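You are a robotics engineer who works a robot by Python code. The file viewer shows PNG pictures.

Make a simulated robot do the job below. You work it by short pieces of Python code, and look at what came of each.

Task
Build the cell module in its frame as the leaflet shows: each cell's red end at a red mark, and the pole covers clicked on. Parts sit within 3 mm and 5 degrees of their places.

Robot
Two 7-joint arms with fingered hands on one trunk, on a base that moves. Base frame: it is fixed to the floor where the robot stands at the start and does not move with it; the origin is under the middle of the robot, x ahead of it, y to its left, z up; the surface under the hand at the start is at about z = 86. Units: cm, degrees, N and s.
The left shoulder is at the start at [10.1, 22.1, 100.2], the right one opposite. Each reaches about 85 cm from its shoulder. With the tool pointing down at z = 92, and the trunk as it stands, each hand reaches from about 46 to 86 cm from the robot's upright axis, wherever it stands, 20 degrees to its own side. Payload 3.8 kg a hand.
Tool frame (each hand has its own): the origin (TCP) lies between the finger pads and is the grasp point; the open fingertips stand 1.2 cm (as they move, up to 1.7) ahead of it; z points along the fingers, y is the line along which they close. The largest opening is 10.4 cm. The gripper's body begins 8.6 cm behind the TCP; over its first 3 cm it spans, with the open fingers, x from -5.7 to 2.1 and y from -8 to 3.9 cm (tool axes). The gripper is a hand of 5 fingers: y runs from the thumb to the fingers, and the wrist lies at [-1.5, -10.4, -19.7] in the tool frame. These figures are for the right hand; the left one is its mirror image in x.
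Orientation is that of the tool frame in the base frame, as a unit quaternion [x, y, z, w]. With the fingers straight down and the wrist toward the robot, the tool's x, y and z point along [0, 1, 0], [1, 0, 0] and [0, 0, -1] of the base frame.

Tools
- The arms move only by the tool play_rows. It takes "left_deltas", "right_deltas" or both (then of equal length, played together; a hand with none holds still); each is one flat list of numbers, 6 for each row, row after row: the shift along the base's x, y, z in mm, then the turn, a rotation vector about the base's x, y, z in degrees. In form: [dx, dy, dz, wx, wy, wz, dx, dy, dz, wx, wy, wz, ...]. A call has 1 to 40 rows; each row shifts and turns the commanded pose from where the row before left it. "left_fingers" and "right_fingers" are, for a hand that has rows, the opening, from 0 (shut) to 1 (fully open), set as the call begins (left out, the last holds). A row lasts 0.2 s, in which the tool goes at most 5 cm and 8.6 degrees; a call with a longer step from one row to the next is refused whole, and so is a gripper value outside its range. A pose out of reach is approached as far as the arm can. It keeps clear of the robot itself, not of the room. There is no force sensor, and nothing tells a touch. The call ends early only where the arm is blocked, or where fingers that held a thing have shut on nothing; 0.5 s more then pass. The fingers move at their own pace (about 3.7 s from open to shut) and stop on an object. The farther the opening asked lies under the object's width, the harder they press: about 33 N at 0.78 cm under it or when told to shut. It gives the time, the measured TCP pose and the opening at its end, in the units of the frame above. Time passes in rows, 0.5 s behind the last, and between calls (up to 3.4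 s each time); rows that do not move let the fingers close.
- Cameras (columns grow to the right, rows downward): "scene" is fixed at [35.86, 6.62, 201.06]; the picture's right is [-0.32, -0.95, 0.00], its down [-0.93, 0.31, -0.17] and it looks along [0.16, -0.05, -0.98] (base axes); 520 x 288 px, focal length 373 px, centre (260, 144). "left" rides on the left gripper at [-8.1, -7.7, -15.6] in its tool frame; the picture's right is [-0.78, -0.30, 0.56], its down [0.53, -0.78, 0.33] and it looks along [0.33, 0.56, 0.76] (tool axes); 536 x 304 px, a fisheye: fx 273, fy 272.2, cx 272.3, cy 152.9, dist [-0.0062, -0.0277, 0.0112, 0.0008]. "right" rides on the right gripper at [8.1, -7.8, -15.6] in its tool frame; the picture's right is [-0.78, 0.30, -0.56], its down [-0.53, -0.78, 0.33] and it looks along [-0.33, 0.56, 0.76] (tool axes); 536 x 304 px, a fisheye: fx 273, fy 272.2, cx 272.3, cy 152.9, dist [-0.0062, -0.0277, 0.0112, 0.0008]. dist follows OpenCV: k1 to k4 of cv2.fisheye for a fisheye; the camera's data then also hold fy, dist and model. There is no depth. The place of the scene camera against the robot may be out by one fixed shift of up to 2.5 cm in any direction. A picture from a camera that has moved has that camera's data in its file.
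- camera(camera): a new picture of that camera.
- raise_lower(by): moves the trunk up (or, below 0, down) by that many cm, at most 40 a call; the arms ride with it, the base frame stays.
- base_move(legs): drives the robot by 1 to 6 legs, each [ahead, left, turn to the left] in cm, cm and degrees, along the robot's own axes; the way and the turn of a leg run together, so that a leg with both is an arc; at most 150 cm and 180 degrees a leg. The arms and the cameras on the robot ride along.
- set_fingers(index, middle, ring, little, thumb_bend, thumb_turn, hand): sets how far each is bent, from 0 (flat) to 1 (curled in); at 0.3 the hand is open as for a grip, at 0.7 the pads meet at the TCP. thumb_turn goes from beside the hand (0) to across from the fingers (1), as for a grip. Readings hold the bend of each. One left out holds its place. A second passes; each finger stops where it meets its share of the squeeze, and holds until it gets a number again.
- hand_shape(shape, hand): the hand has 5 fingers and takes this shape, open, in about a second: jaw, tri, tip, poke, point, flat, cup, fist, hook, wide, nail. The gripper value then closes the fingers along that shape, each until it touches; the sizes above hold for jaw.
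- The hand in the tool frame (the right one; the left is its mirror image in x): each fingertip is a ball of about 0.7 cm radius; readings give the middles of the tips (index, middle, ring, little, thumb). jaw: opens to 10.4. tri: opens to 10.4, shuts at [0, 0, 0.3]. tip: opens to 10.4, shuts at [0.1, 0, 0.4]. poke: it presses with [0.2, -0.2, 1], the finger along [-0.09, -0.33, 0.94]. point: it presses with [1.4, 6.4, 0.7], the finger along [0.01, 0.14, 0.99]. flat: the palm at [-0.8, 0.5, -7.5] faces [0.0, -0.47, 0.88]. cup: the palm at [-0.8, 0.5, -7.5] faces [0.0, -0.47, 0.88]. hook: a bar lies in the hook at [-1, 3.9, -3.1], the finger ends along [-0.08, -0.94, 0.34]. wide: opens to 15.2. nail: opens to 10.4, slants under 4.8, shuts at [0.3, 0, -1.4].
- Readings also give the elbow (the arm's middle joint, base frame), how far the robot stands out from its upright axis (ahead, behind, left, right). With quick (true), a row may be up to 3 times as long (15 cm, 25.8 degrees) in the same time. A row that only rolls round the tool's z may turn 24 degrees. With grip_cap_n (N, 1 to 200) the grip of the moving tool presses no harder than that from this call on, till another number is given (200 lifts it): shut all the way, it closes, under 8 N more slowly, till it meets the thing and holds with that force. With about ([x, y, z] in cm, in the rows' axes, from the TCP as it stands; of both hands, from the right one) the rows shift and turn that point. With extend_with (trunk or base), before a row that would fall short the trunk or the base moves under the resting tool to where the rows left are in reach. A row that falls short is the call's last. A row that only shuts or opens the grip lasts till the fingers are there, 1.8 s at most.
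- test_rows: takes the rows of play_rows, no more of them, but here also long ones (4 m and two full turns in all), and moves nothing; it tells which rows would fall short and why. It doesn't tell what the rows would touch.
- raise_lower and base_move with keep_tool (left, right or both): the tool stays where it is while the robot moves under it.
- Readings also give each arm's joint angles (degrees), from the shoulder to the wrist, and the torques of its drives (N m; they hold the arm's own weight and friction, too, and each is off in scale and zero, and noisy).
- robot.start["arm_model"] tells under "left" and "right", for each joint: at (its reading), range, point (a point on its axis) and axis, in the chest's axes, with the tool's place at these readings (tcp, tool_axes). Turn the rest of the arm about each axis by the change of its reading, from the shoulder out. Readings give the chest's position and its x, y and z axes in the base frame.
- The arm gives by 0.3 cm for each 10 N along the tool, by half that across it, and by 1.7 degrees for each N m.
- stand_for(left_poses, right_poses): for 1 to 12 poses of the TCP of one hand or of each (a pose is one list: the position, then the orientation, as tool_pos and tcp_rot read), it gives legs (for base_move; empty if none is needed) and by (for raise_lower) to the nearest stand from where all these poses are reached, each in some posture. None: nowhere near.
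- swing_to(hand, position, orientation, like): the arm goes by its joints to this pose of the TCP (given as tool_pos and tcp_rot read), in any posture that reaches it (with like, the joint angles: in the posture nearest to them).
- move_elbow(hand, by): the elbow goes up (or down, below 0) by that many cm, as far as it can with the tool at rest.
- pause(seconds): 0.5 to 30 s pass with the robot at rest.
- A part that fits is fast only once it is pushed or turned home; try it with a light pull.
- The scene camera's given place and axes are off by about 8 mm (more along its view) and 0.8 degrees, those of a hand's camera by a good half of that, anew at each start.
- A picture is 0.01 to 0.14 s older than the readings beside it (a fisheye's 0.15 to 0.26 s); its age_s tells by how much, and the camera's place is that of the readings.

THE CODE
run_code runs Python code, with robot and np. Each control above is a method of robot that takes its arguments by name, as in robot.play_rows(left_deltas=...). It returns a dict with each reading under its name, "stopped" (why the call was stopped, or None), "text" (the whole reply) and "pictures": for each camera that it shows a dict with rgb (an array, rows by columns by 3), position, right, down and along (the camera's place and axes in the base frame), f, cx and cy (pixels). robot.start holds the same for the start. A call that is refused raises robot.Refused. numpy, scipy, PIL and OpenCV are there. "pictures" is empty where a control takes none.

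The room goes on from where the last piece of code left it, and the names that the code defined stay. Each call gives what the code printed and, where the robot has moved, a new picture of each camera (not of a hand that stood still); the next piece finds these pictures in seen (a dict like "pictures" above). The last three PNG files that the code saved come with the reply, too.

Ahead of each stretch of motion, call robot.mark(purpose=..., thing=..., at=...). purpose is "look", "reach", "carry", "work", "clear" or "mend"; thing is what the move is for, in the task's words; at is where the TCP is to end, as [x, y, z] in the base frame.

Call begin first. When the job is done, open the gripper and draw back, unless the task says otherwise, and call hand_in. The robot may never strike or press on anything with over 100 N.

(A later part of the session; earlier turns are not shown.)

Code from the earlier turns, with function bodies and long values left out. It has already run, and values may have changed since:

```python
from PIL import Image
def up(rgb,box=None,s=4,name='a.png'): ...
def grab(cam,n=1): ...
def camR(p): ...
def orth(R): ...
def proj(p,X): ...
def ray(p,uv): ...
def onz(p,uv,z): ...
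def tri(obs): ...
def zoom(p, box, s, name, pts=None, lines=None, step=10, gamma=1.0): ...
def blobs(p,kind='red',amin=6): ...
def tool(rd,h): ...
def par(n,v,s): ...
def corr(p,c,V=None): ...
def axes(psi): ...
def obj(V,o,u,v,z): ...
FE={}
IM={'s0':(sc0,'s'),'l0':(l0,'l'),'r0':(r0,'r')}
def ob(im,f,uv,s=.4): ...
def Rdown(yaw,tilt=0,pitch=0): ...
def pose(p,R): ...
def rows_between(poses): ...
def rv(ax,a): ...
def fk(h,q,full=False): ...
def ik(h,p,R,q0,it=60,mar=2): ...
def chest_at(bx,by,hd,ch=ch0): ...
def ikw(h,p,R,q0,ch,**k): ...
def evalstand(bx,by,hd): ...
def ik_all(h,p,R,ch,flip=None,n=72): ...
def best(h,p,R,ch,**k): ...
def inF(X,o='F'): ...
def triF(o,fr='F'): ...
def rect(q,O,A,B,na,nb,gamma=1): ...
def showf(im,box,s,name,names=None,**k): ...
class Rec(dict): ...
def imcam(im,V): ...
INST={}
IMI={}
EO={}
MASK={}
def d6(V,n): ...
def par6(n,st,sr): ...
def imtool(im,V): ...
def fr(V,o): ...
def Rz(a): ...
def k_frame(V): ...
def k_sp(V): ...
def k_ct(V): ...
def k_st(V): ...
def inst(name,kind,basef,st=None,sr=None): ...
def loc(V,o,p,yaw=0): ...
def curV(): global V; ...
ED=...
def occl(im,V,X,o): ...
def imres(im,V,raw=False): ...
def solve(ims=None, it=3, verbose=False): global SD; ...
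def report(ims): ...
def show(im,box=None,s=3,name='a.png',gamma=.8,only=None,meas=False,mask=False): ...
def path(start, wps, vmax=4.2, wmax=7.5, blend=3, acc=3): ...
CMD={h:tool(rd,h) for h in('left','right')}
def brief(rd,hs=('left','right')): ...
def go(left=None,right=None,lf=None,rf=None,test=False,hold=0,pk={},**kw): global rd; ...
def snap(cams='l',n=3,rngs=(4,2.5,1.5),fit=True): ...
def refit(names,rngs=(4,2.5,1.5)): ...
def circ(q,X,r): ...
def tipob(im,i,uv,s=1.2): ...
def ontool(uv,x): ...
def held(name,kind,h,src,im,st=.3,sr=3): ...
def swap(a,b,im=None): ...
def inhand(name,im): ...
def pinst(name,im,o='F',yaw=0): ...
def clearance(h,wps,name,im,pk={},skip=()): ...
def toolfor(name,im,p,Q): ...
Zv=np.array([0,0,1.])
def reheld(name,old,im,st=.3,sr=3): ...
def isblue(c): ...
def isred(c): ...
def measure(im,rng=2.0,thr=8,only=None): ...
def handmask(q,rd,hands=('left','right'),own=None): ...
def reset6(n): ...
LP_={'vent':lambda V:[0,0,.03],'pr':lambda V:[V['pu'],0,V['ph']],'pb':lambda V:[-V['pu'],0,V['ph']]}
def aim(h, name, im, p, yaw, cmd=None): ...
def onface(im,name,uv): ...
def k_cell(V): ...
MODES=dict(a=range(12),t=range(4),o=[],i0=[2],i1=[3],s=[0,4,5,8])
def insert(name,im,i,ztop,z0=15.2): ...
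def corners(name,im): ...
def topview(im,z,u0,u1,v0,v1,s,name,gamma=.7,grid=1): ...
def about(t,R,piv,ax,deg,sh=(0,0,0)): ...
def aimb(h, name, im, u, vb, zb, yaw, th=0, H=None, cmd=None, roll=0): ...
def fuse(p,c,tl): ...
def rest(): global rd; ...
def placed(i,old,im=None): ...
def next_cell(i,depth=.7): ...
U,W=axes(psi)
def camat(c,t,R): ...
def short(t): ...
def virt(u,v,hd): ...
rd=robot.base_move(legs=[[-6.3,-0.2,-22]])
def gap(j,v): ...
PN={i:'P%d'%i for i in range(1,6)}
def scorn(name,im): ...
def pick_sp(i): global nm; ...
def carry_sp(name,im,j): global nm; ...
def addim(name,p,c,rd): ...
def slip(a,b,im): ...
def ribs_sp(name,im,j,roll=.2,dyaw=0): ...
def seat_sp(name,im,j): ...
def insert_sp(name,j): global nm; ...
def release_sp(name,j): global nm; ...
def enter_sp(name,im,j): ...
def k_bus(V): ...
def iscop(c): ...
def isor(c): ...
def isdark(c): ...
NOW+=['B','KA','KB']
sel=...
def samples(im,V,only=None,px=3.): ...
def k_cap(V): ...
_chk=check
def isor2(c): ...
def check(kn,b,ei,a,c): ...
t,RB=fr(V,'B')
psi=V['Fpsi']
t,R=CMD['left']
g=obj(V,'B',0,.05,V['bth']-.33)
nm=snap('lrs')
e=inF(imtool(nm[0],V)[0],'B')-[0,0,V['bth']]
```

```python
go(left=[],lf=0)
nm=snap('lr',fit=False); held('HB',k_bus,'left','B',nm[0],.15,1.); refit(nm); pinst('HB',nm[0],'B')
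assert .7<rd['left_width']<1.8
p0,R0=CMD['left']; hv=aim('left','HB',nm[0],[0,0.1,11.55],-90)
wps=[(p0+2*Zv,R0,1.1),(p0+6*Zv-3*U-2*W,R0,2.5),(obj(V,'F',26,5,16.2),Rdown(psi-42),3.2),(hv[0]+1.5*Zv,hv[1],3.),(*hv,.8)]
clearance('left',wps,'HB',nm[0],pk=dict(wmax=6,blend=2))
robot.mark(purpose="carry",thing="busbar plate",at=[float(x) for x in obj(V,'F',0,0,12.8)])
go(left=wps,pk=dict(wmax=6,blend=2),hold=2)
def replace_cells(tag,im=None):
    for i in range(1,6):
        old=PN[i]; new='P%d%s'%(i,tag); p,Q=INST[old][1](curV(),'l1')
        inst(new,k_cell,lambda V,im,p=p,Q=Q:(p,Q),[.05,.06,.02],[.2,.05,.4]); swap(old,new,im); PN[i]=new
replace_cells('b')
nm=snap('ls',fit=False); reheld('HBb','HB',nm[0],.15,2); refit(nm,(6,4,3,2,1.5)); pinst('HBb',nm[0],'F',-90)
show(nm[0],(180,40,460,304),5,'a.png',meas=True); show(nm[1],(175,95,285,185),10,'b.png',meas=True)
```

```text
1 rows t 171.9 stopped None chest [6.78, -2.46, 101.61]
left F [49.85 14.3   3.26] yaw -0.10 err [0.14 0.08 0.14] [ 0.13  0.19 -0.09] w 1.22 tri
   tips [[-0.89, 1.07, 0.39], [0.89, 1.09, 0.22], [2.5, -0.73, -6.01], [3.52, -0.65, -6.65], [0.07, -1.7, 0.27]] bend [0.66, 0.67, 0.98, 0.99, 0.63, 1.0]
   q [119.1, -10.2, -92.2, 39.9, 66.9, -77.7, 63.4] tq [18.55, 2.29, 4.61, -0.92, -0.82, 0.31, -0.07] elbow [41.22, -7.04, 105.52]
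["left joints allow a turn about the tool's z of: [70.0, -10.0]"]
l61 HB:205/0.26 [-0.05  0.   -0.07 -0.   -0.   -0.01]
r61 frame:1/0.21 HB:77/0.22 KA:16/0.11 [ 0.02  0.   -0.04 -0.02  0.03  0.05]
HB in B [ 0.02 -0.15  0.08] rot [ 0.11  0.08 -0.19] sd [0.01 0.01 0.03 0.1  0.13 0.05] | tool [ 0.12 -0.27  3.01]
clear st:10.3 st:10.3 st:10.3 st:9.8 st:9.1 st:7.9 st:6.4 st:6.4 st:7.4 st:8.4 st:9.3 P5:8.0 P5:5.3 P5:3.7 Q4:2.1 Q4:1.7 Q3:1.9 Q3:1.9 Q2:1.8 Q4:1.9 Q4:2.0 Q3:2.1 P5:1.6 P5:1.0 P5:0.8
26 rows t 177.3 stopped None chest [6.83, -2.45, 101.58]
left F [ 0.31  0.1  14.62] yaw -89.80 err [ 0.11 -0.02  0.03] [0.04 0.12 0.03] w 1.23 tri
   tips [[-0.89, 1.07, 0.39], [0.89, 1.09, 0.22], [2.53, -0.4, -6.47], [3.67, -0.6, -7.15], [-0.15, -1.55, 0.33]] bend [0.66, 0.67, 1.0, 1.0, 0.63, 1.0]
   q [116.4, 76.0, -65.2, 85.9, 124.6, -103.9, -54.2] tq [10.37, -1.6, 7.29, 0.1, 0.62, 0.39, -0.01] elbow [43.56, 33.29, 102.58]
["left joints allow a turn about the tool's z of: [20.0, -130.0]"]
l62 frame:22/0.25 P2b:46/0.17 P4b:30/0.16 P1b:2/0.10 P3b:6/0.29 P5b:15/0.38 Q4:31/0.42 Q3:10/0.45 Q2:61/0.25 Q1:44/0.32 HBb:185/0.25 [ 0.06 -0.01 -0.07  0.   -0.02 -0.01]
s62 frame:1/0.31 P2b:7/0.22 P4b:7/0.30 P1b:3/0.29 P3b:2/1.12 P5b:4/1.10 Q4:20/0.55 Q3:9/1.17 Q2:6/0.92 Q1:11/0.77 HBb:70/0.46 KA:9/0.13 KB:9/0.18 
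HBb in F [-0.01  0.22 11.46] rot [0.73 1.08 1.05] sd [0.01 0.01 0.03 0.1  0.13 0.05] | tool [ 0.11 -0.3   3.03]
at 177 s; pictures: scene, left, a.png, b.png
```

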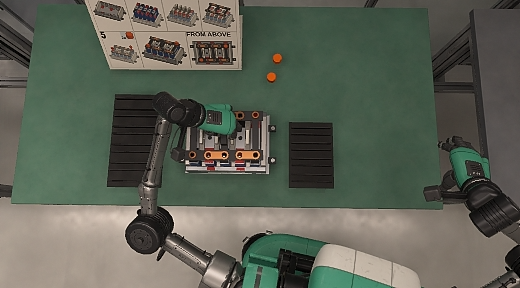

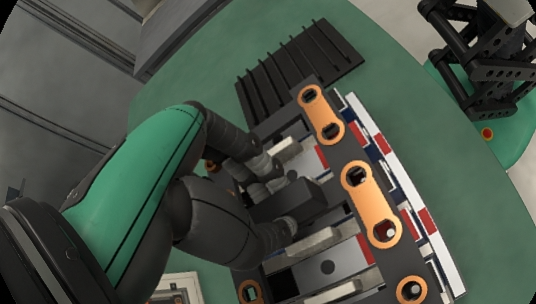

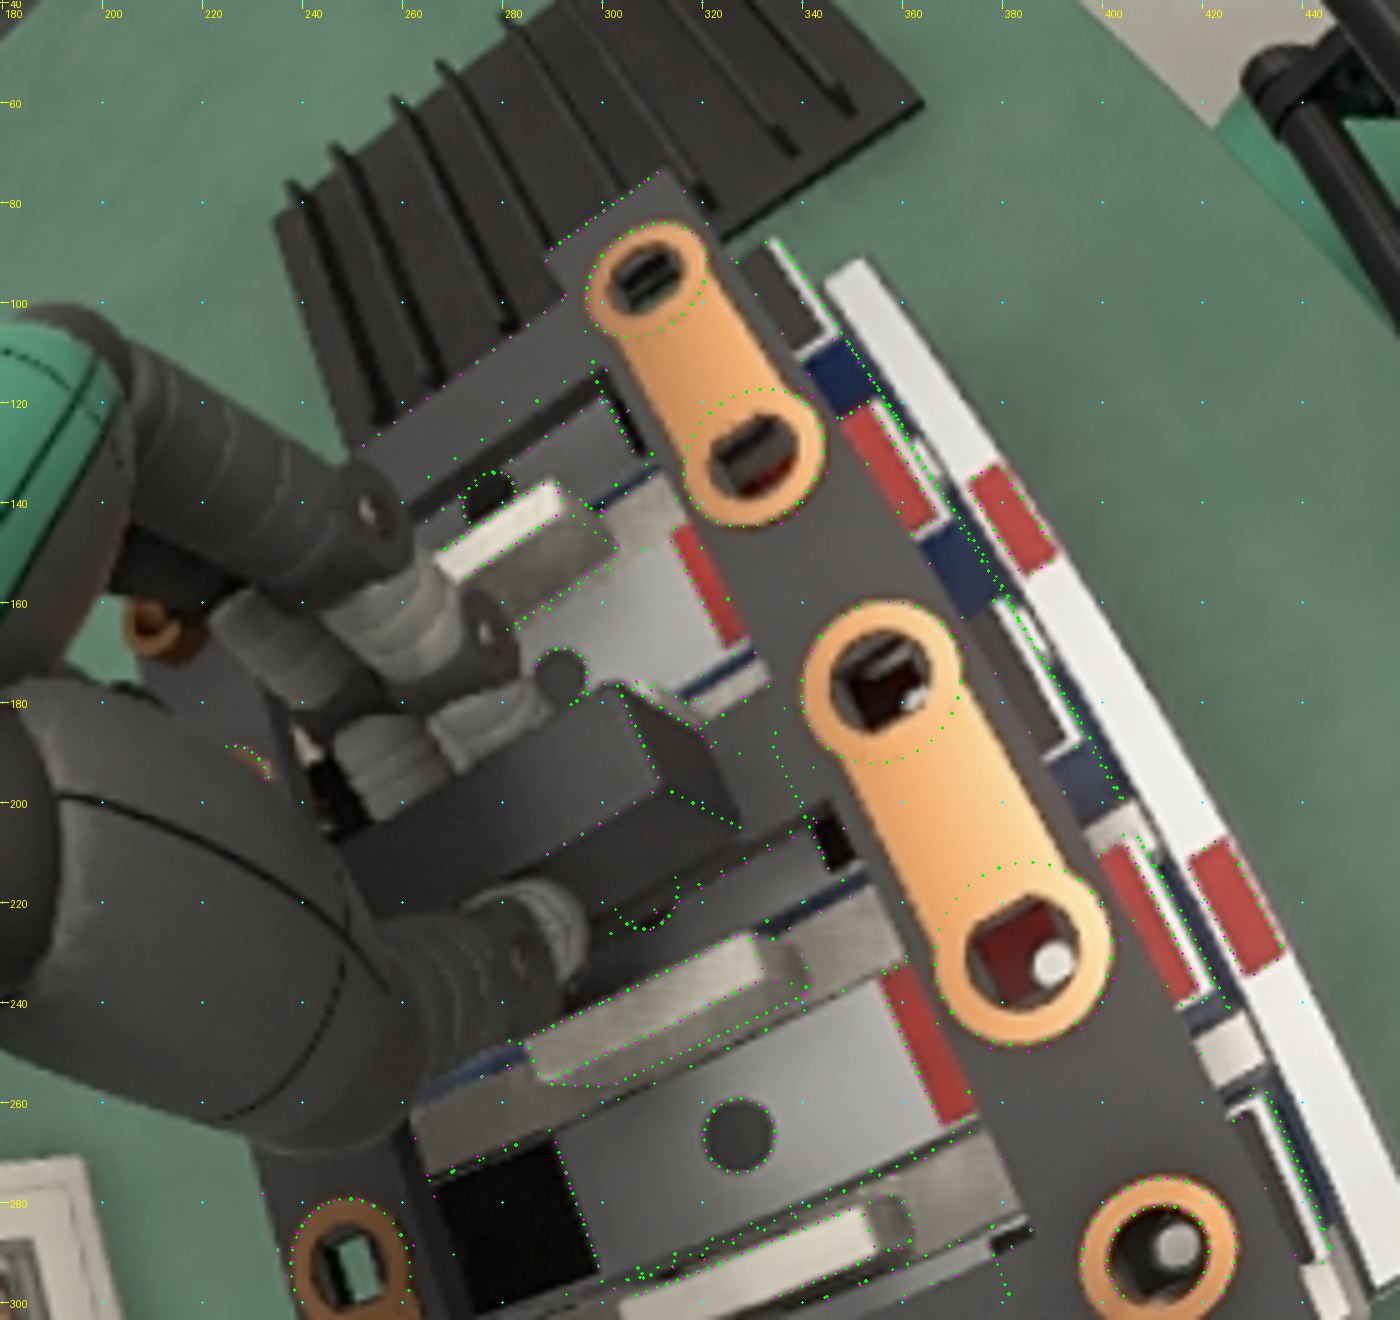

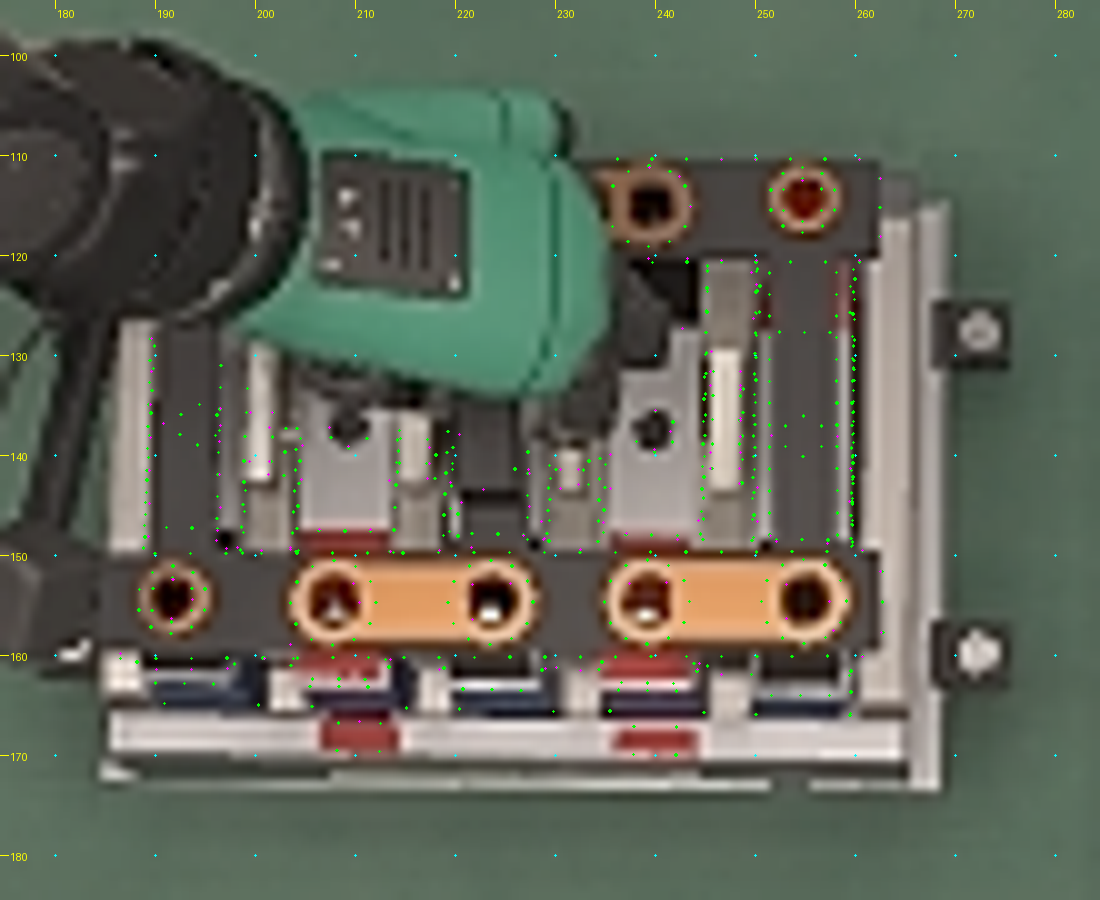

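```python
def occl(im,V,X,o):
    hid=np.zeros(len(X),bool)
    for n in IMI[im]:
        kind,f=INST[n]; t,R=f(V,im); ol=R.T@(o-t); d=(X-o)@R; L=np.linalg.norm(d,axis=1); d=d/L[:,None]+1e-12
        for b,(lo,hi,m) in kind(V).items():
            if m not in ('a','o','x'): continue
            a=(np.array(lo)+.01-ol)/d; c=(np.array(hi)-.01-ol)/d
            t0=np.minimum(a,c).max(1); t1=np.maximum(a,c).min(1)
            hid|=(t0<t1)&(t0<L-.03)&(t1>0)
    return hid
def poles():
    out=[]
    for i in range(1,6):
        p,Q=INST[PN[i]][1](V,'l1'); sg=1 if i%2 else -1
        out.append([inF(p+Q@np.array([sg*s*V['pu'],0,V['ph']])) for s in(-1,1)])
    return np.array(out)
def holes(name,im):
    p,Q=INST[name][1](V,im); return np.array([[inF(p+Q@np.array([-s*V['bx0'],k*V['bp0'],0])) for s in(-1,1)] for k in range(-2,3)])
def misfit(name,im):
    d=holes(name,im)-poles(); print('near',d[:,0].round(2).tolist()); print('far ',d[:,1].round(2).tolist()); return d
refit(nm,(2,1.5)); pinst('HBb',nm[0],'F',-90); misfit('HBb',nm[0])
PL=poles().reshape(-1,3); c=PL.mean(0); nom=np.array([[k*4.3,s*5.6] for k in range(-2,3) for s in(-1,1)]); dd=PL[:,:2]-c[:2]
ang=np.degrees((nom[:,0]*dd[:,1]-nom[:,1]*dd[:,0]).sum()/(nom**2).sum()); print(c,ang,(dd-nom@Rz(ang)[:2,:2].T).round(2).tolist())
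go(left=[(*aim('left','HBb',nm[0],[c[0],c[1],c[2]+.25],-90+ang),.3)],pk=dict(blend=.8,wmax=1.5),hold=2)
nm=snap('ls',fit=False); reheld('HBc','HBb',nm[0],.05,.5); refit(nm,(3,2,1.5)); pinst('HBc',nm[0],'F',-90); misfit('HBc',nm[0])
show(nm[0],(280,60,450,304),5,'a.png')
```

```text
l62 frame:22/0.23 P2b:47/0.16 P4b:30/0.16 P1b:1/0.04 P3b:6/0.31 P5b:15/0.36 Q4:31/0.41 Q3:8/0.47 Q2:61/0.26 Q1:42/0.30 HBb:185/0.25 [ 0.06 -0.01 -0.07  0.01 -0.03 -0.  ]
s62 frame:1/0.31 P2b:7/0.20 P4b:7/0.29 P1b:2/0.23 Q4:20/0.55 Q3:9/1.17 Q2:5/0.74 Q1:11/0.77 HBb:70/0.45 KA:9/0.13 KB:9/0.18 
HBb in F [-0.01  0.23 11.46] rot [0.75 1.06 1.06] sd [0.01 0.01 0.03 0.1  0.13 0.05] | tool [ 0.11 -0.3   3.03]
near [[0.14, 0.03, 0.91], [0.11, 0.15, 0.81], [0.12, 0.26, 0.75], [0.07, 0.31, 0.66], [0.09, 0.48, 0.61]]
far  [[-0.14, -0.0, 1.02], [-0.1, 0.12, 0.94], [-0.18, 0.23, 0.87], [-0.19, 0.28, 0.81], [-0.07, 0.45, 0.67]]
[ 0.00080491 -0.00416729 10.65978313] -0.2792425736239478 [[-0.01, 0.01], [0.01, 0.02], [0.01, -0.01], [-0.03, -0.01], [-0.0, -0.01], [0.04, -0.01], [0.04, 0.03], [0.04, 0.04], [0.0, -0.03], [-0.09, -0.03]]
5 rows t 178.4 stopped None chest [6.82, -2.45, 101.58]
left F [ 0.32 -0.09 14.02] yaw -90.85 err [ 0.16 -0.02 -0.01] [ 0.22 -0.21  0.32] w 1.23 tri
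   tips [[-0.89, 1.07, 0.39], [0.89, 1.09, 0.22], [2.53, -0.4, -6.47], [3.67, -0.6, -7.15], [-0.15, -1.55, 0.33]] bend [0.66, 0.67, 1.0, 1.0, 0.63, 1.0]
   q [115.3, 76.5, -65.3, 85.8, 126.1, -103.7, -55.5] tq [10.32, -0.36, 7.42, -0.09, 0.7, 0.39, -0.07] elbow [43.49, 33.77, 102.74]
["left joints allow a turn about the tool's z of: [20.0, -130.0]"]
l63 frame:20/0.17 P2b:48/0.16 P4b:30/0.20 P1b:1/0.01 P3b:5/0.06 P5b:9/0.13 Q4:32/0.45 Q3:6/0.75 Q2:52/0.33 Q1:39/0.32 HBc:175/0.29 [ 0.1  -0.02 -0.05  0.08 -0.03 -0.05]
s63 frame:2/0.78 P2b:5/0.25 P4b:8/0.33 Q4:25/0.74 Q3:7/1.17 Q2:5/0.62 Q1:9/0.76 HBc:60/0.62 KA:9/0.13 KB:9/0.20 
HBc in F [ 0.05  0.05 10.94] rot [ 0.03 -0.12 -0.25] sd [0.01 0.01 0.03 0.1  0.13 0.05] | tool [ 0.11 -0.3   3.04]
near [[0.07, 0.05, 0.27], [0.05, 0.07, 0.26], [0.06, 0.08, 0.29], [0.01, 0.04, 0.29], [0.03, 0.12, 0.33]]
far  [[0.05, 0.02, 0.25], [0.08, 0.04, 0.25], [0.01, 0.05, 0.27], [-0.0, 0.01, 0.3], [0.11, 0.09, 0.25]]
at 178 s; pictures: scene, left, a.png
```

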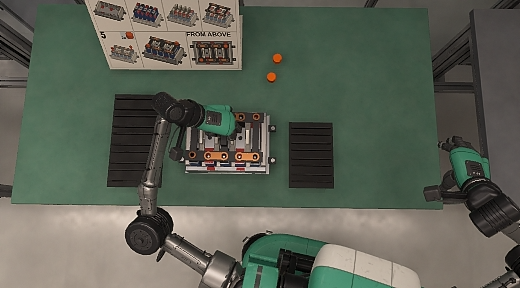

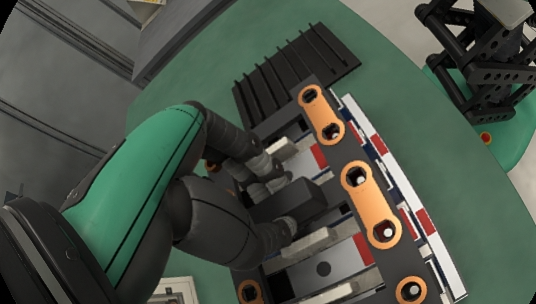

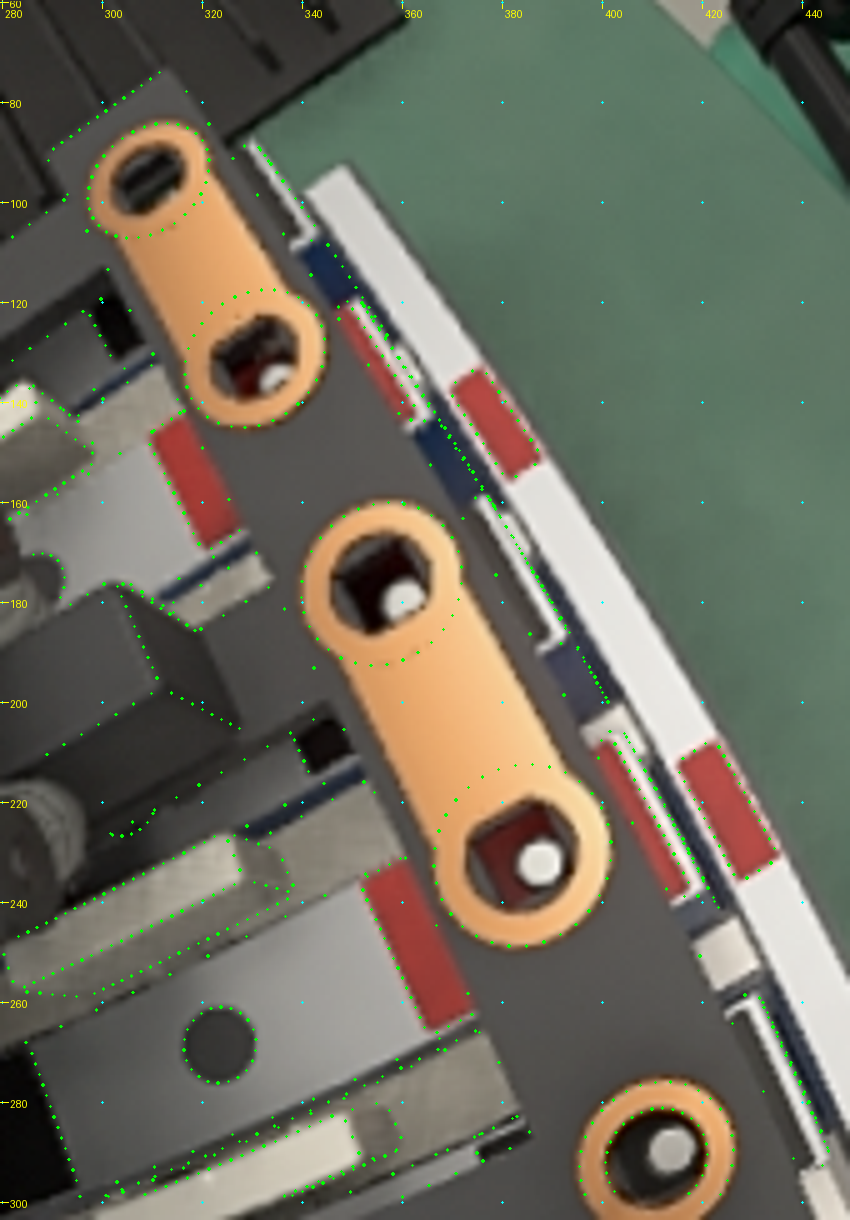

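```python
go(left=[(*aim('left','HBc',nm[0],[c[0]-.01,c[1],z],-90+ang),s) for z,s in ((10.8,.2),(9.6,.3))],pk=dict(blend=.8,wmax=1.5),hold=1)
nm=snap('ls',fit=False); reheld('HBd','HBc',nm[0],.15,2); refit(nm,(5,3,2,1.5)); pinst('HBd',nm[0],'F',-90); misfit('HBd',nm[0]); slip('HBc','HBd',nm[0]); print(V['ch'])
show(nm[0],(200,60,450,304),5,'a.png'); show(nm[1],(175,95,285,185),10,'b.png')
```

```text
7 rows t 179.9 stopped None chest [6.76, -2.44, 101.6]
left F [ 0.15 -0.18 12.9 ] yaw -90.86 err [ 0.04 -0.06  0.21] [ 0.36 -0.31  0.35] w 1.23 tri
   tips [[-0.89, 1.07, 0.39], [0.89, 1.09, 0.22], [2.53, -0.4, -6.47], [3.67, -0.6, -7.15], [-0.15, -1.55, 0.33]] bend [0.66, 0.67, 1.0, 1.0, 0.62, 1.0]
   q [113.8, 77.8, -65.5, 87.1, 126.2, -102.2, -56.5] tq [7.52, -1.34, 5.71, 0.09, 0.19, 0.12, -0.1] elbow [43.56, 33.64, 102.46]
["left joints allow a turn about the tool's z of: [30.0, -130.0]"]
l64 frame:22/0.18 P2b:52/0.13 P4b:30/0.36 P1b:2/0.41 P3b:1/0.27 P5b:3/0.38 Q4:25/0.26 Q3:11/0.40 Q2:43/0.47 Q1:44/0.53 HBd:168/0.24 [-0.01 -0.04 -0.03  0.04  0.04 -0.01]
s64 frame:2/0.78 P2b:3/0.13 P4b:8/0.37 P5b:1/1.27 Q4:18/0.67 Q3:2/1.23 Q2:5/0.60 Q1:8/0.78 HBd:51/0.43 KA:9/0.11 KB:9/0.26 
HBd in F [-0.04 -0.01  9.95] rot [ 0.02 -0.   -0.77] sd [0.01 0.01 0.03 0.1  0.14 0.05] | tool [ 0.13 -0.3   3.01]
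near [[-0.06, 0.06, -0.7], [-0.08, 0.05, -0.72], [-0.07, 0.02, -0.7], [-0.13, -0.06, -0.71], [-0.11, -0.02, -0.68]]
far  [[0.01, 0.03, -0.73], [0.06, 0.02, -0.74], [-0.03, -0.01, -0.72], [-0.04, -0.09, -0.7], [0.08, -0.05, -0.76]]
slip [ 0.02 -0.01 -0.04] [-0.18 -0.1  -0.54]
9.589450293644145
at 180 s; pictures: scene, left, a.png, b.png
```

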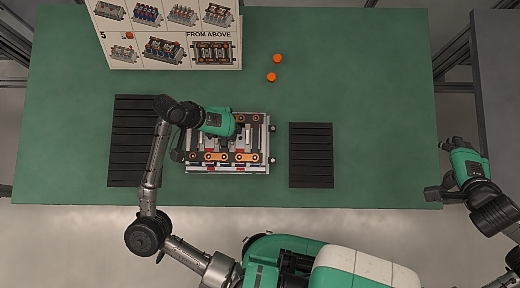

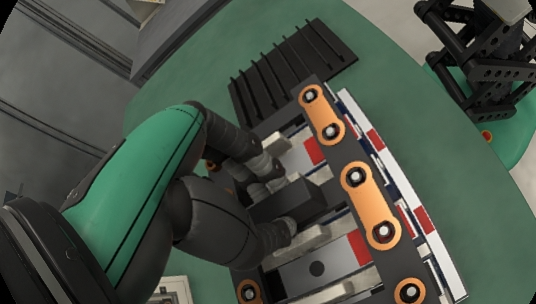

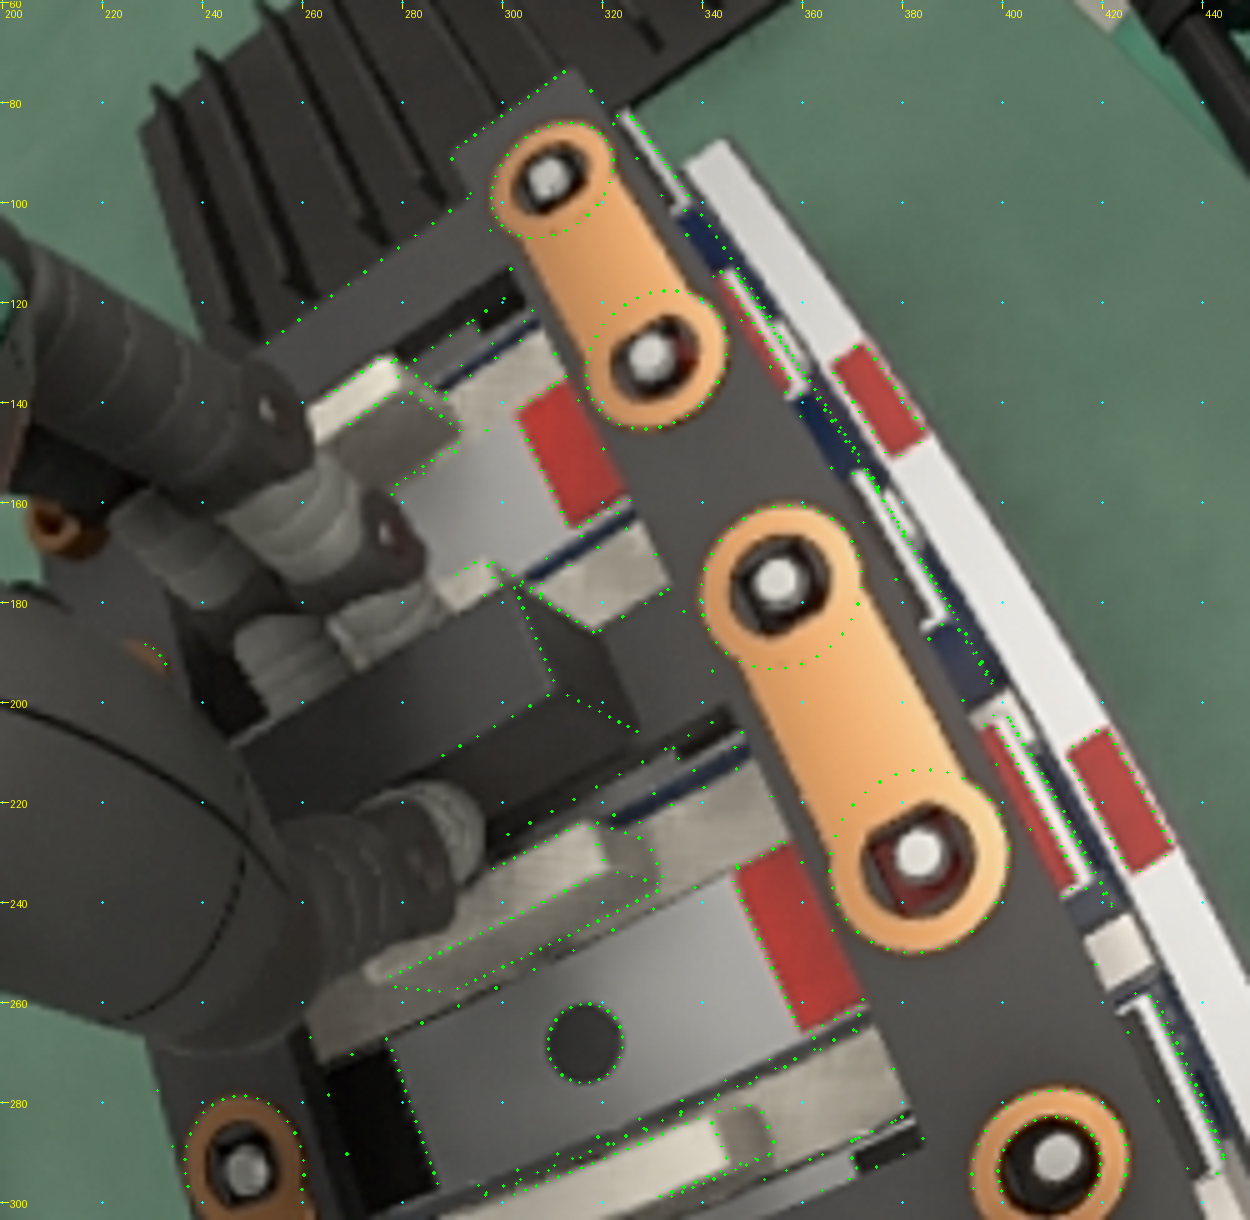

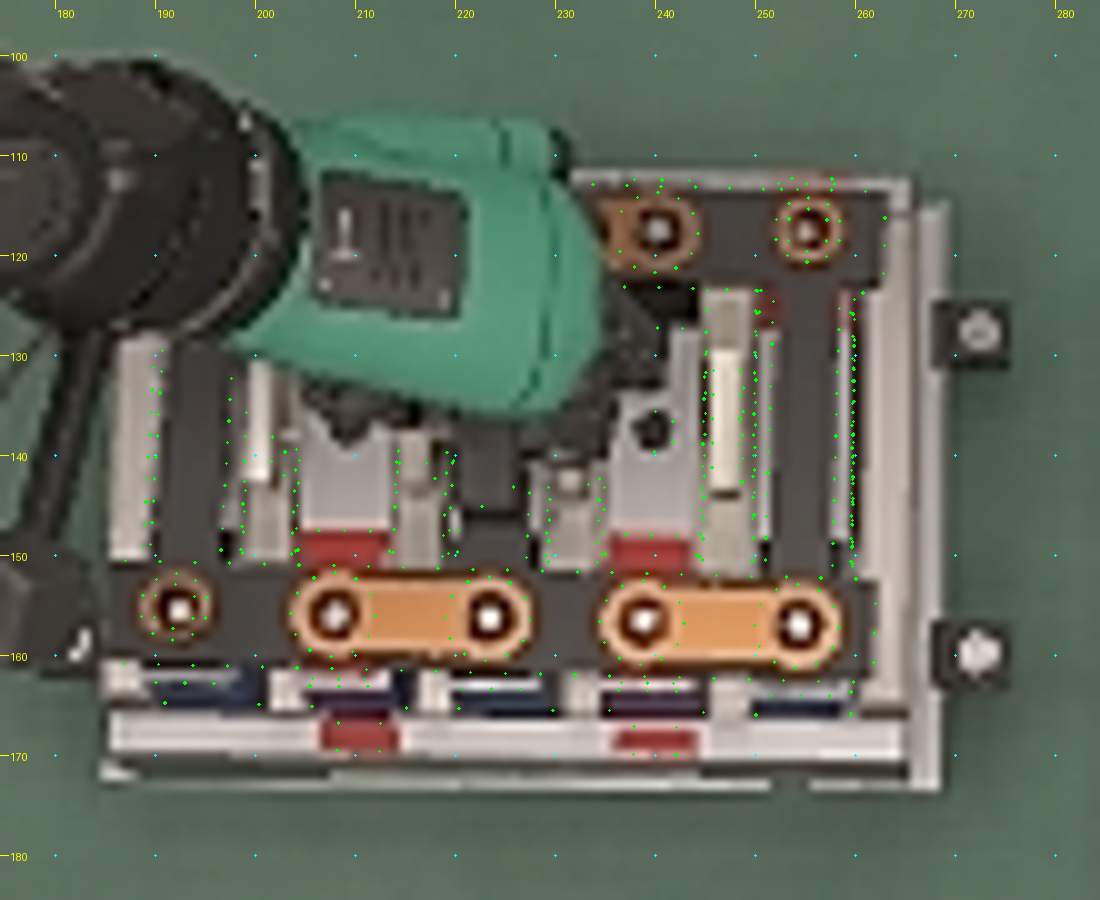

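```python
robot.mark(purpose="clear",thing="busbar plate",at=[float(x) for x in CMD['left'][0]+3*Zv])
go(left=[],lf=.25)
nm=snap('ls',fit=False)
p,Q=INST['HBd'][1](V,'l64'); inst('PB',k_bus,lambda V,im,p=p,Q=Q:(p,Q),[.15,.15,.3],1.); swap('HBd','PB',nm[0])
refit(nm,(5,3,2,1.5)); pinst('PB',nm[0],'F',-90); misfit('PB',nm[0])
show(nm[0],(200,60,450,304),5,'a.png')
```

```text
1 rows t 181.4 stopped None chest [6.75, -2.48, 101.59]
left F [ 0.37 -0.1  12.79] yaw -90.97 err [0.26 0.02 0.09] [ 0.44 -0.06  0.23] w 2.98 tri
   tips [[-0.95, 2.13, 0.35], [0.85, 2.01, 0.39], [2.51, -0.59, -5.7], [3.66, -0.8, -6.27], [-0.03, -2.41, 0.24]] bend [0.6, 0.6, 0.96, 0.97, 0.57, 1.0]
   q [113.7, 77.8, -65.5, 87.3, 126.1, -102.1, -56.4] tq [8.4, -0.48, 5.65, -0.02, 0.01, -0.03, -0.11] elbow [43.56, 33.64, 102.46]
["left joints allow a turn about the tool's z of: [30.0, -130.0]"]
l65 frame:24/0.16 P2b:53/0.14 P4b:30/0.26 P1b:1/0.09 P3b:1/0.27 P5b:4/0.34 Q4:25/0.42 Q3:13/0.28 Q2:37/0.55 Q1:44/0.37 PB:182/0.27 [-0.02  0.01  0.01  0.08  0.07  0.05]
s65 frame:2/0.77 P2b:4/0.14 P4b:6/0.62 P5b:1/1.23 Q4:13/0.72 Q3:4/1.11 Q2:4/0.32 Q1:9/0.66 PB:53/0.45 KA:9/0.12 KB:9/0.26 
PB in F [-0.03 -0.    9.96] rot [ 0.11  0.12 -0.72] sd [0.01 0.01 0.03 0.12 0.16 0.07] | tool [ 0.13 -0.44  2.89]
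near [[-0.05, 0.06, -0.69], [-0.07, 0.05, -0.73], [-0.06, 0.02, -0.71], [-0.12, -0.05, -0.72], [-0.1, -0.01, -0.71]]
far  [[0.01, 0.03, -0.71], [0.06, 0.02, -0.73], [-0.03, -0.01, -0.72], [-0.04, -0.08, -0.7], [0.09, -0.04, -0.78]]
at 181 s; pictures: scene, left, a.png
```

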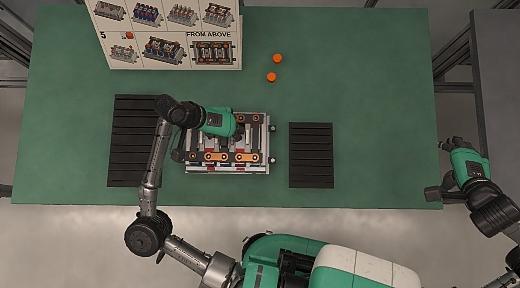

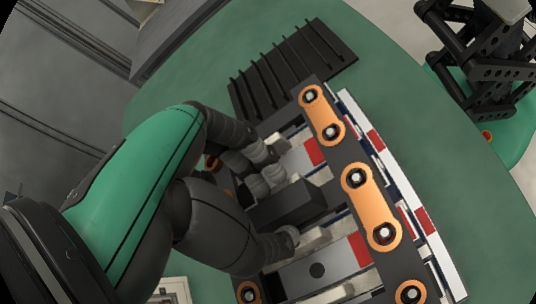

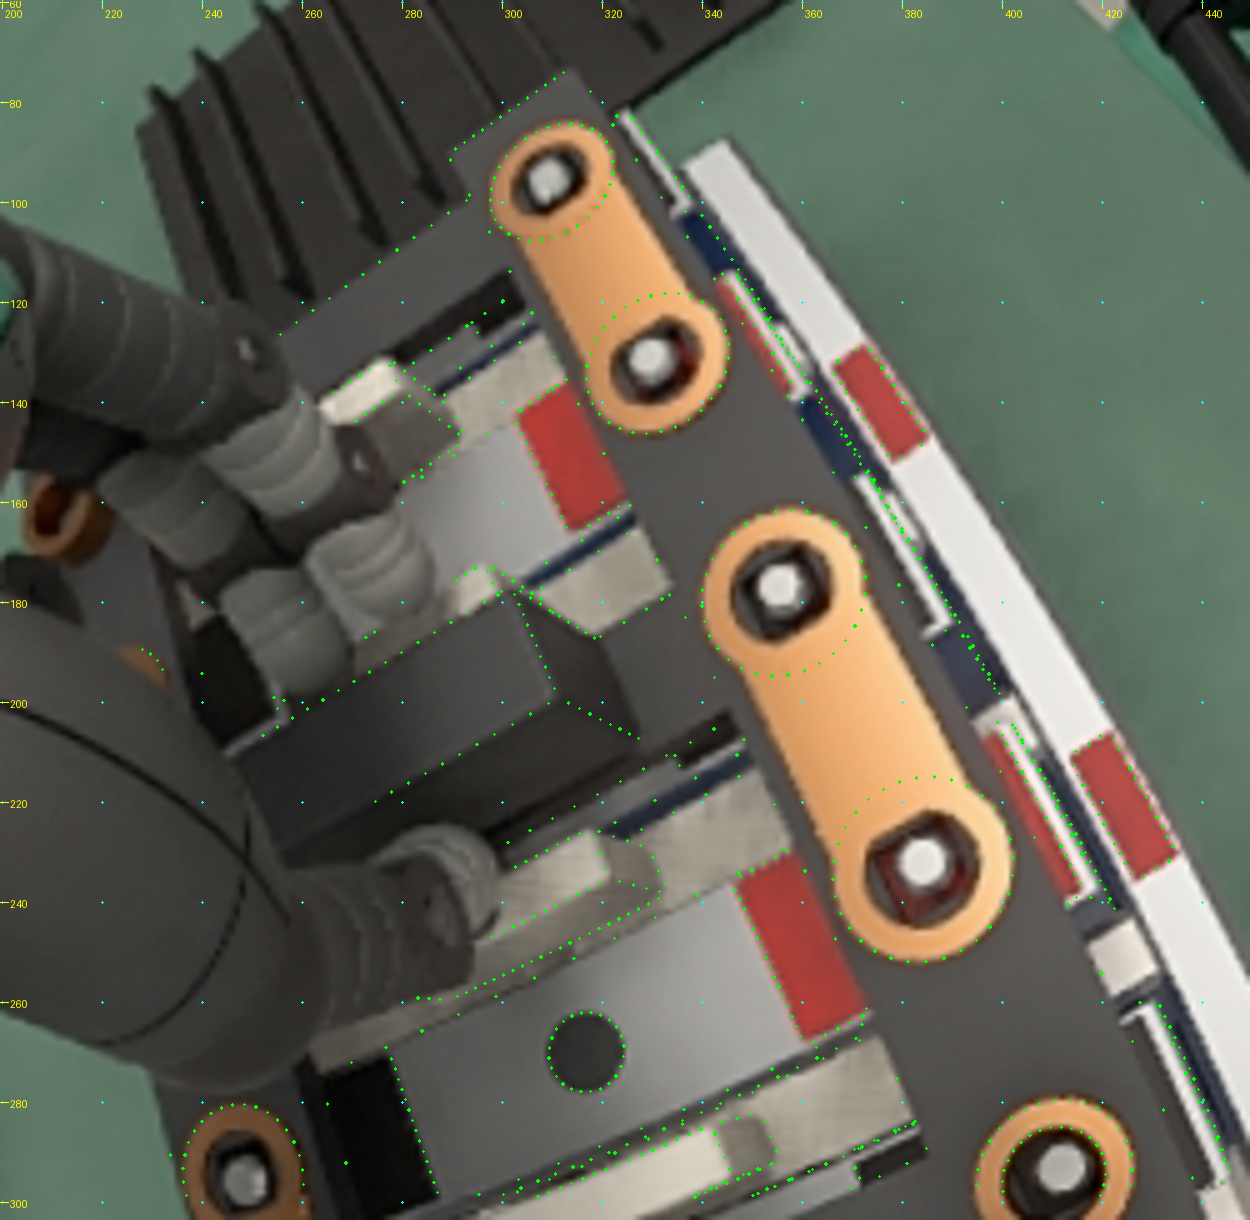

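```python
q=imcam('l65',V); t,RF=fr(V,'F')
PLw=t+poles().reshape(-1,3)@RF.T
Hw=t+(holes('PB','l65').reshape(-1,3)+[0,0,V['brz']])@RF.T
print(proj(q,PLw).round(1).tolist()); print(proj(q,Hw).round(1).tolist()); print((proj(q,PLw+[0,0,1])-proj(q,PLw)).round(1).tolist())
zoom(q,(285,70,385,200),10,'a.png',pts=proj(q,PLw),gamma=.6)
q2=imcam('l59',V); zoom(q2,(310,115,410,275),8,'b.png',pts=np.vstack([proj(q2,PLw),proj(q2,PLw-[0,0,V['ph']-V['rpz']])]),gamma=.6)
q3=imcam('l27',V); zoom(q3,(280,85,400,260),8,'c.png',pts=np.vstack([proj(q3,PLw),proj(q3,PLw-[0,0,V['ph']-V['rpz']])]),gamma=.6)
```

```text
[[411.9, 292.4], [264.6, 345.2], [384.4, 232.1], [248.7, 295.4], [356.2, 177.4], [234.7, 245.6], [329.9, 131.6], [223.4, 201.9], [309.6, 95.6], [215.0, 164.7]]
[[411.2, 293.8], [263.5, 345.4], [383.9, 233.4], [247.7, 294.9], [356.0, 177.9], [234.2, 245.8], [330.7, 131.9], [223.3, 201.5], [309.6, 95.7], [214.9, 163.7]]
[[-1.4, 2.0], [-8.0, 2.7], [-2.9, -1.6], [-8.3, 0.6], [-4.3, -4.3], [-8.2, -1.3], [-5.2, -5.7], [-7.7, -2.6], [-5.4, -6.2], [-7.2, -3.4]]
at 181 s; pictures: a.png, b.png, c.png
```

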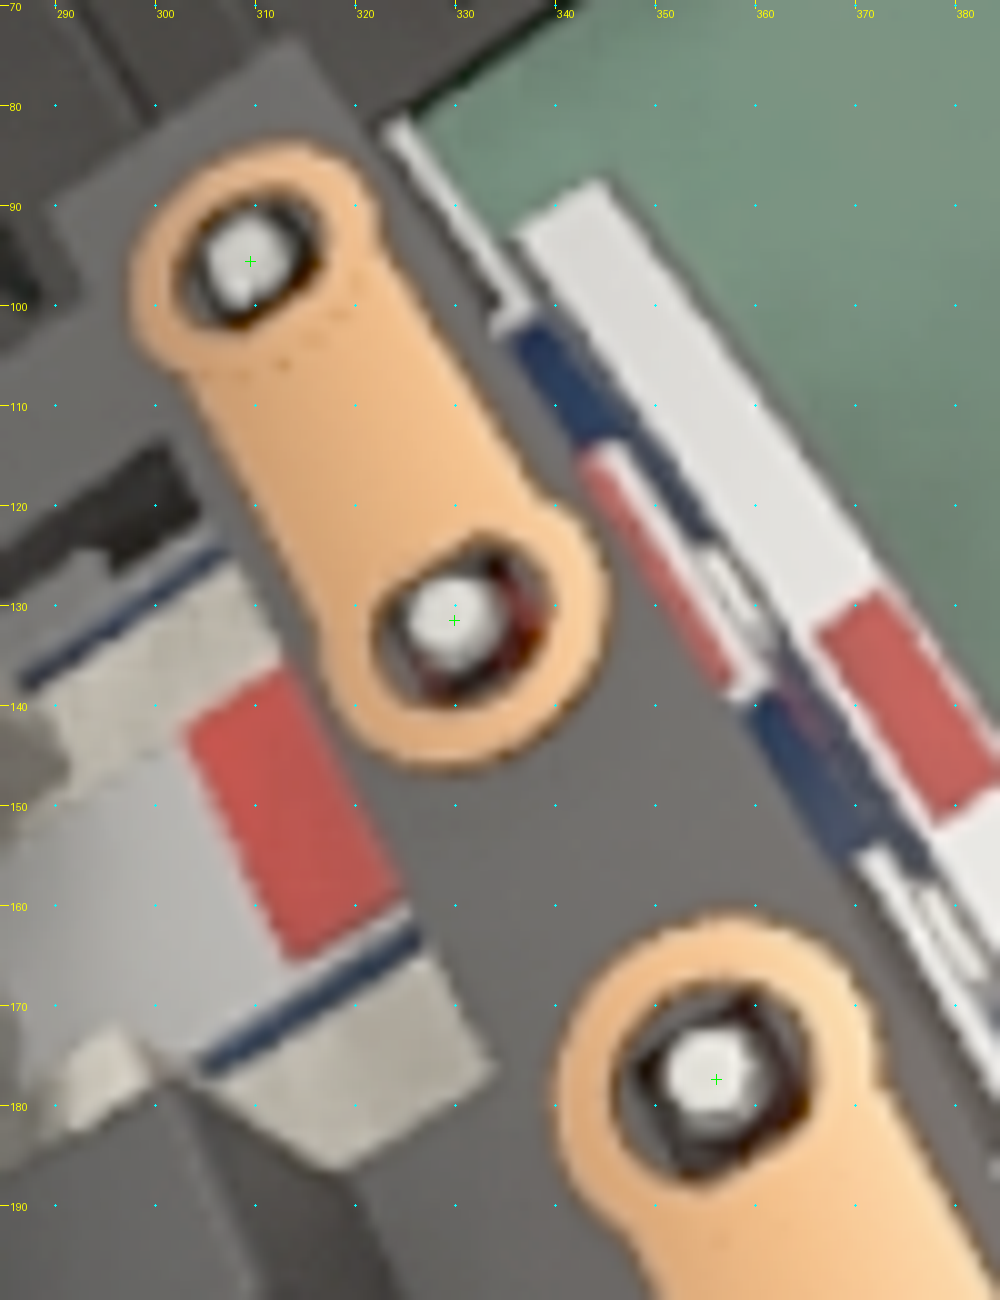

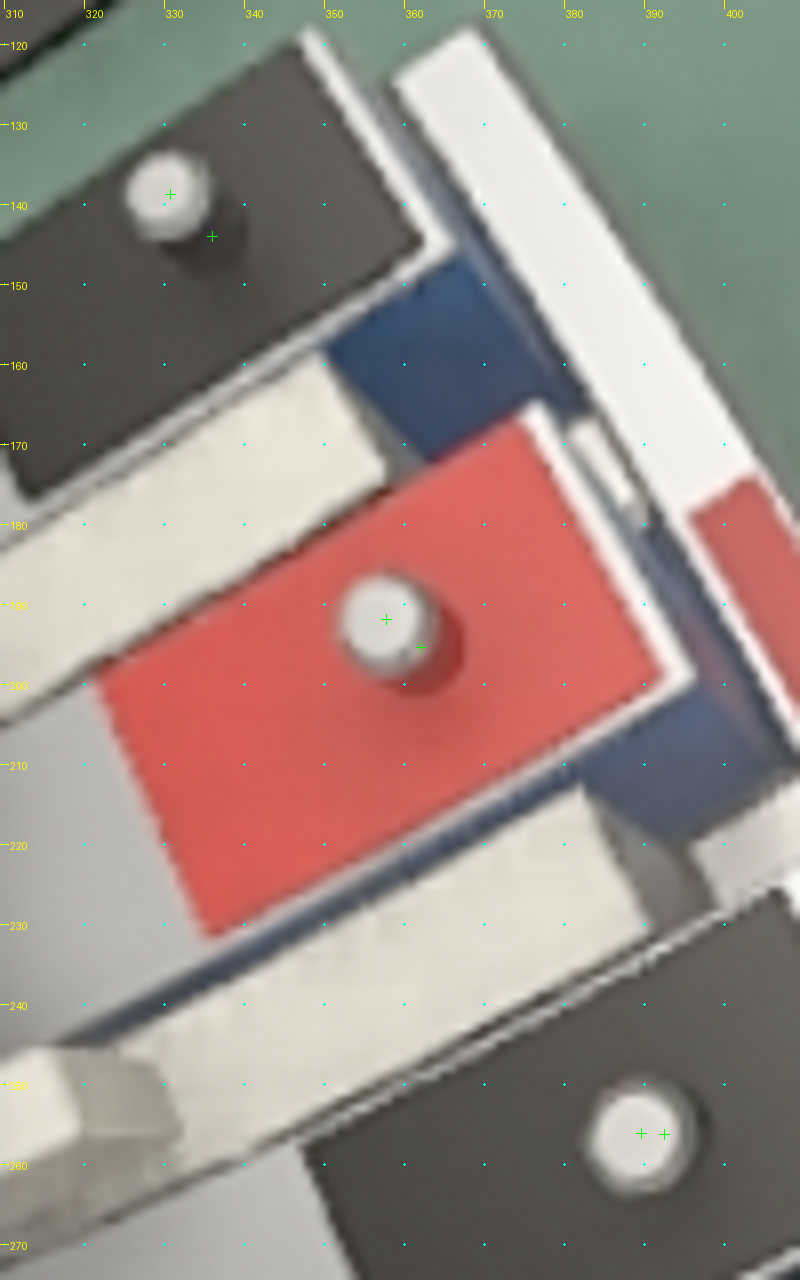

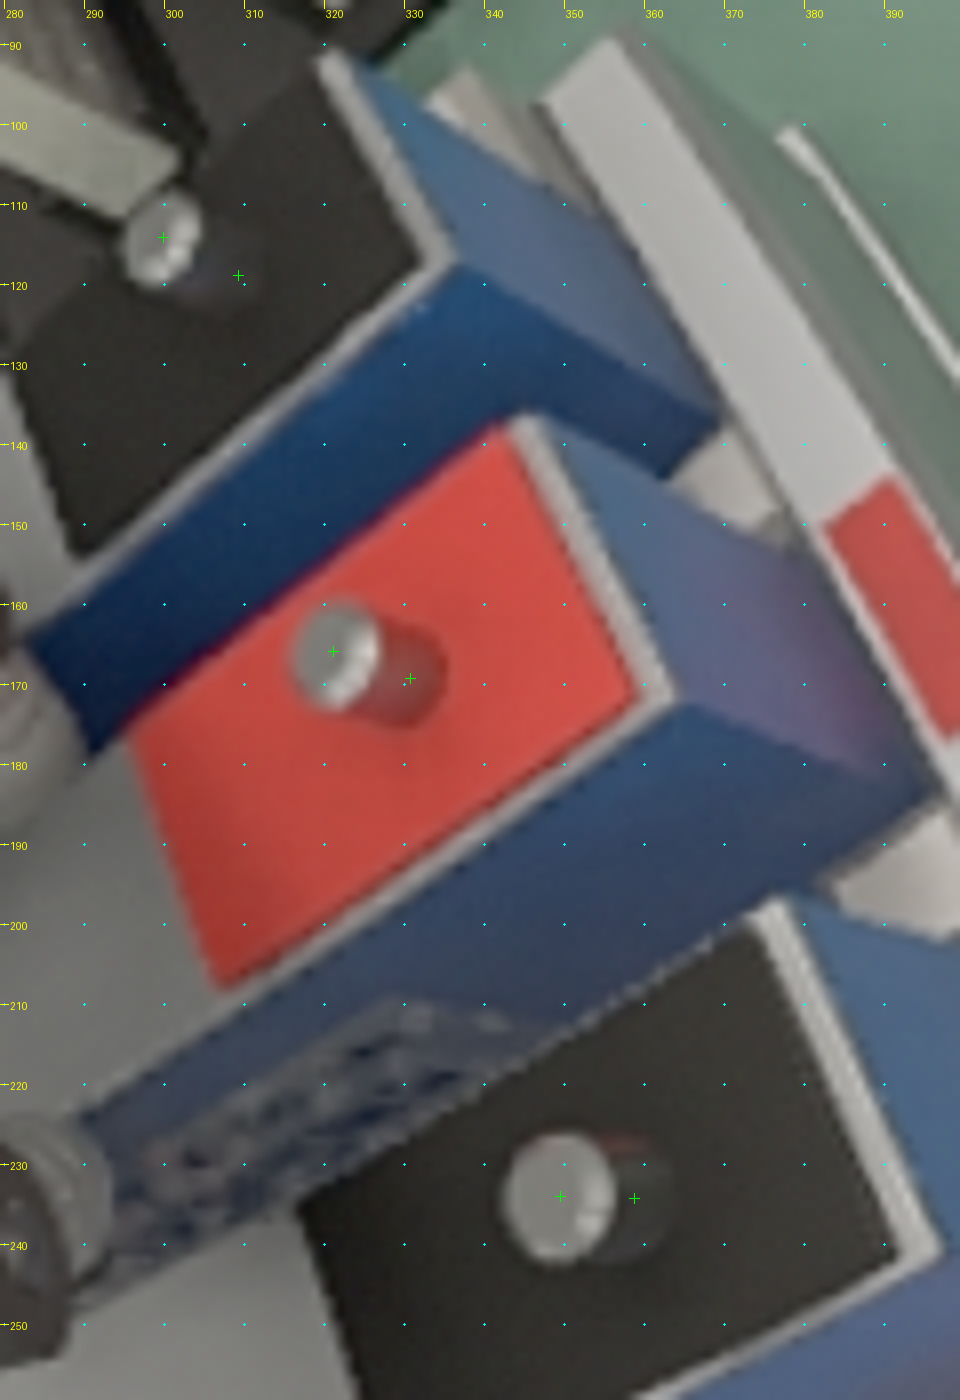

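```python
sc=imcam('s41',V)
for uv in ((427.5,8.5),(443,208.5),(37,5),(11.5,203)): print(inF(onz(sc,uv,86)).round(1))
A=inF(onz(sc,(427.5,8.5),86)); Bq=inF(onz(sc,(11.5,203),86))
par('Tu0',Bq[0],1); par('Tu1',A[0],1); par('Tv0',Bq[1],1); par('Tv1',A[1],1); par('Tz',0,1)
def k_tab(V): return {'t':([V['Tu0'],V['Tv0'],V['Tz']],[V['Tu1'],V['Tv1'],V['Tz']],'t')}
inst('T',k_tab,lambda V,im:fr(V,'F'))
_chk2=check
def isgr(c): return c[1]>1.15*c[0] and c[1]>1.05*c[2]
def check(kn,b,ei,a,c):
    if kn=='k_tab': return isgr(a)!=isgr(c)
    return _chk2(kn,b,ei,a,c)
sel2=['l0','r0','l1','r1','l2','l4','l9','l18','l19','l30','l34','l35','r41','s41','s0','l55','l59','l60','l62']
for im in sel2: IMI[im].append('T')
for rng in (4,2,1.5):
    for im in sel2:
        try: measure(im,rng,6,only=['T'])
        except Exception as ex: pass
    solve(sel2,it=1)
print({n:(round(float(V[n]),2),round(float(SD[n]),2)) for n in ('Tu0','Tu1','Tv0','Tv1','Tz','tz','flz','ch','rpz','bt')})
for im in sel2:
    e=imres(im,V,True).get('T',[]); print(im,len(e),np.round(np.median(np.abs(e)),2) if len(e) else '',end='; ')
pinst('PB','l65','F',-90)
zoom(IM['l49'][0],(195,35,280,120),13,'a.png',gamma=.6)
```

```text
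[64.9 46.5  0. ]
[ 64.8 -18.8   0. ]
[-64.9  46.3   0. ]
[-64.3 -18.8   0. ]
{'Tu0': (-64.92, 0.06), 'Tu1': (64.86, 0.05), 'Tv0': (-19.0, 0.02), 'Tv1': (46.91, 0.06), 'Tz': (-0.13, 0.03), 'tz': (85.94, 0.03), 'flz': (0.57, 0.02), 'ch': (9.61, 0.02), 'rpz': (0.13, 0.0), 'bt': (0.64, 0.01)}
l0 15 1.36; r0 13 0.18; l1 9 0.16; r1 8 0.12; l2 4 0.06; l4 12 0.19; l9 7 0.06; l18 11 0.1; l19 11 0.06; l30 12 0.04; l34 9 0.1; l35 7 0.1; r41 15 0.23; s41 57 0.19; s0 65 0.18; l55 12 0.11; l59 12 0.11; l60 4 0.07; l62 12 0.09; PB in F [-0.03  0.    9.97] rot [ 0.11  0.12 -0.72] sd [0.01 0.01 0.03 0.12 0.16 0.07] | tool [ 0.13 -0.44  2.9 ]
at 181 s; pictures: a.png
```

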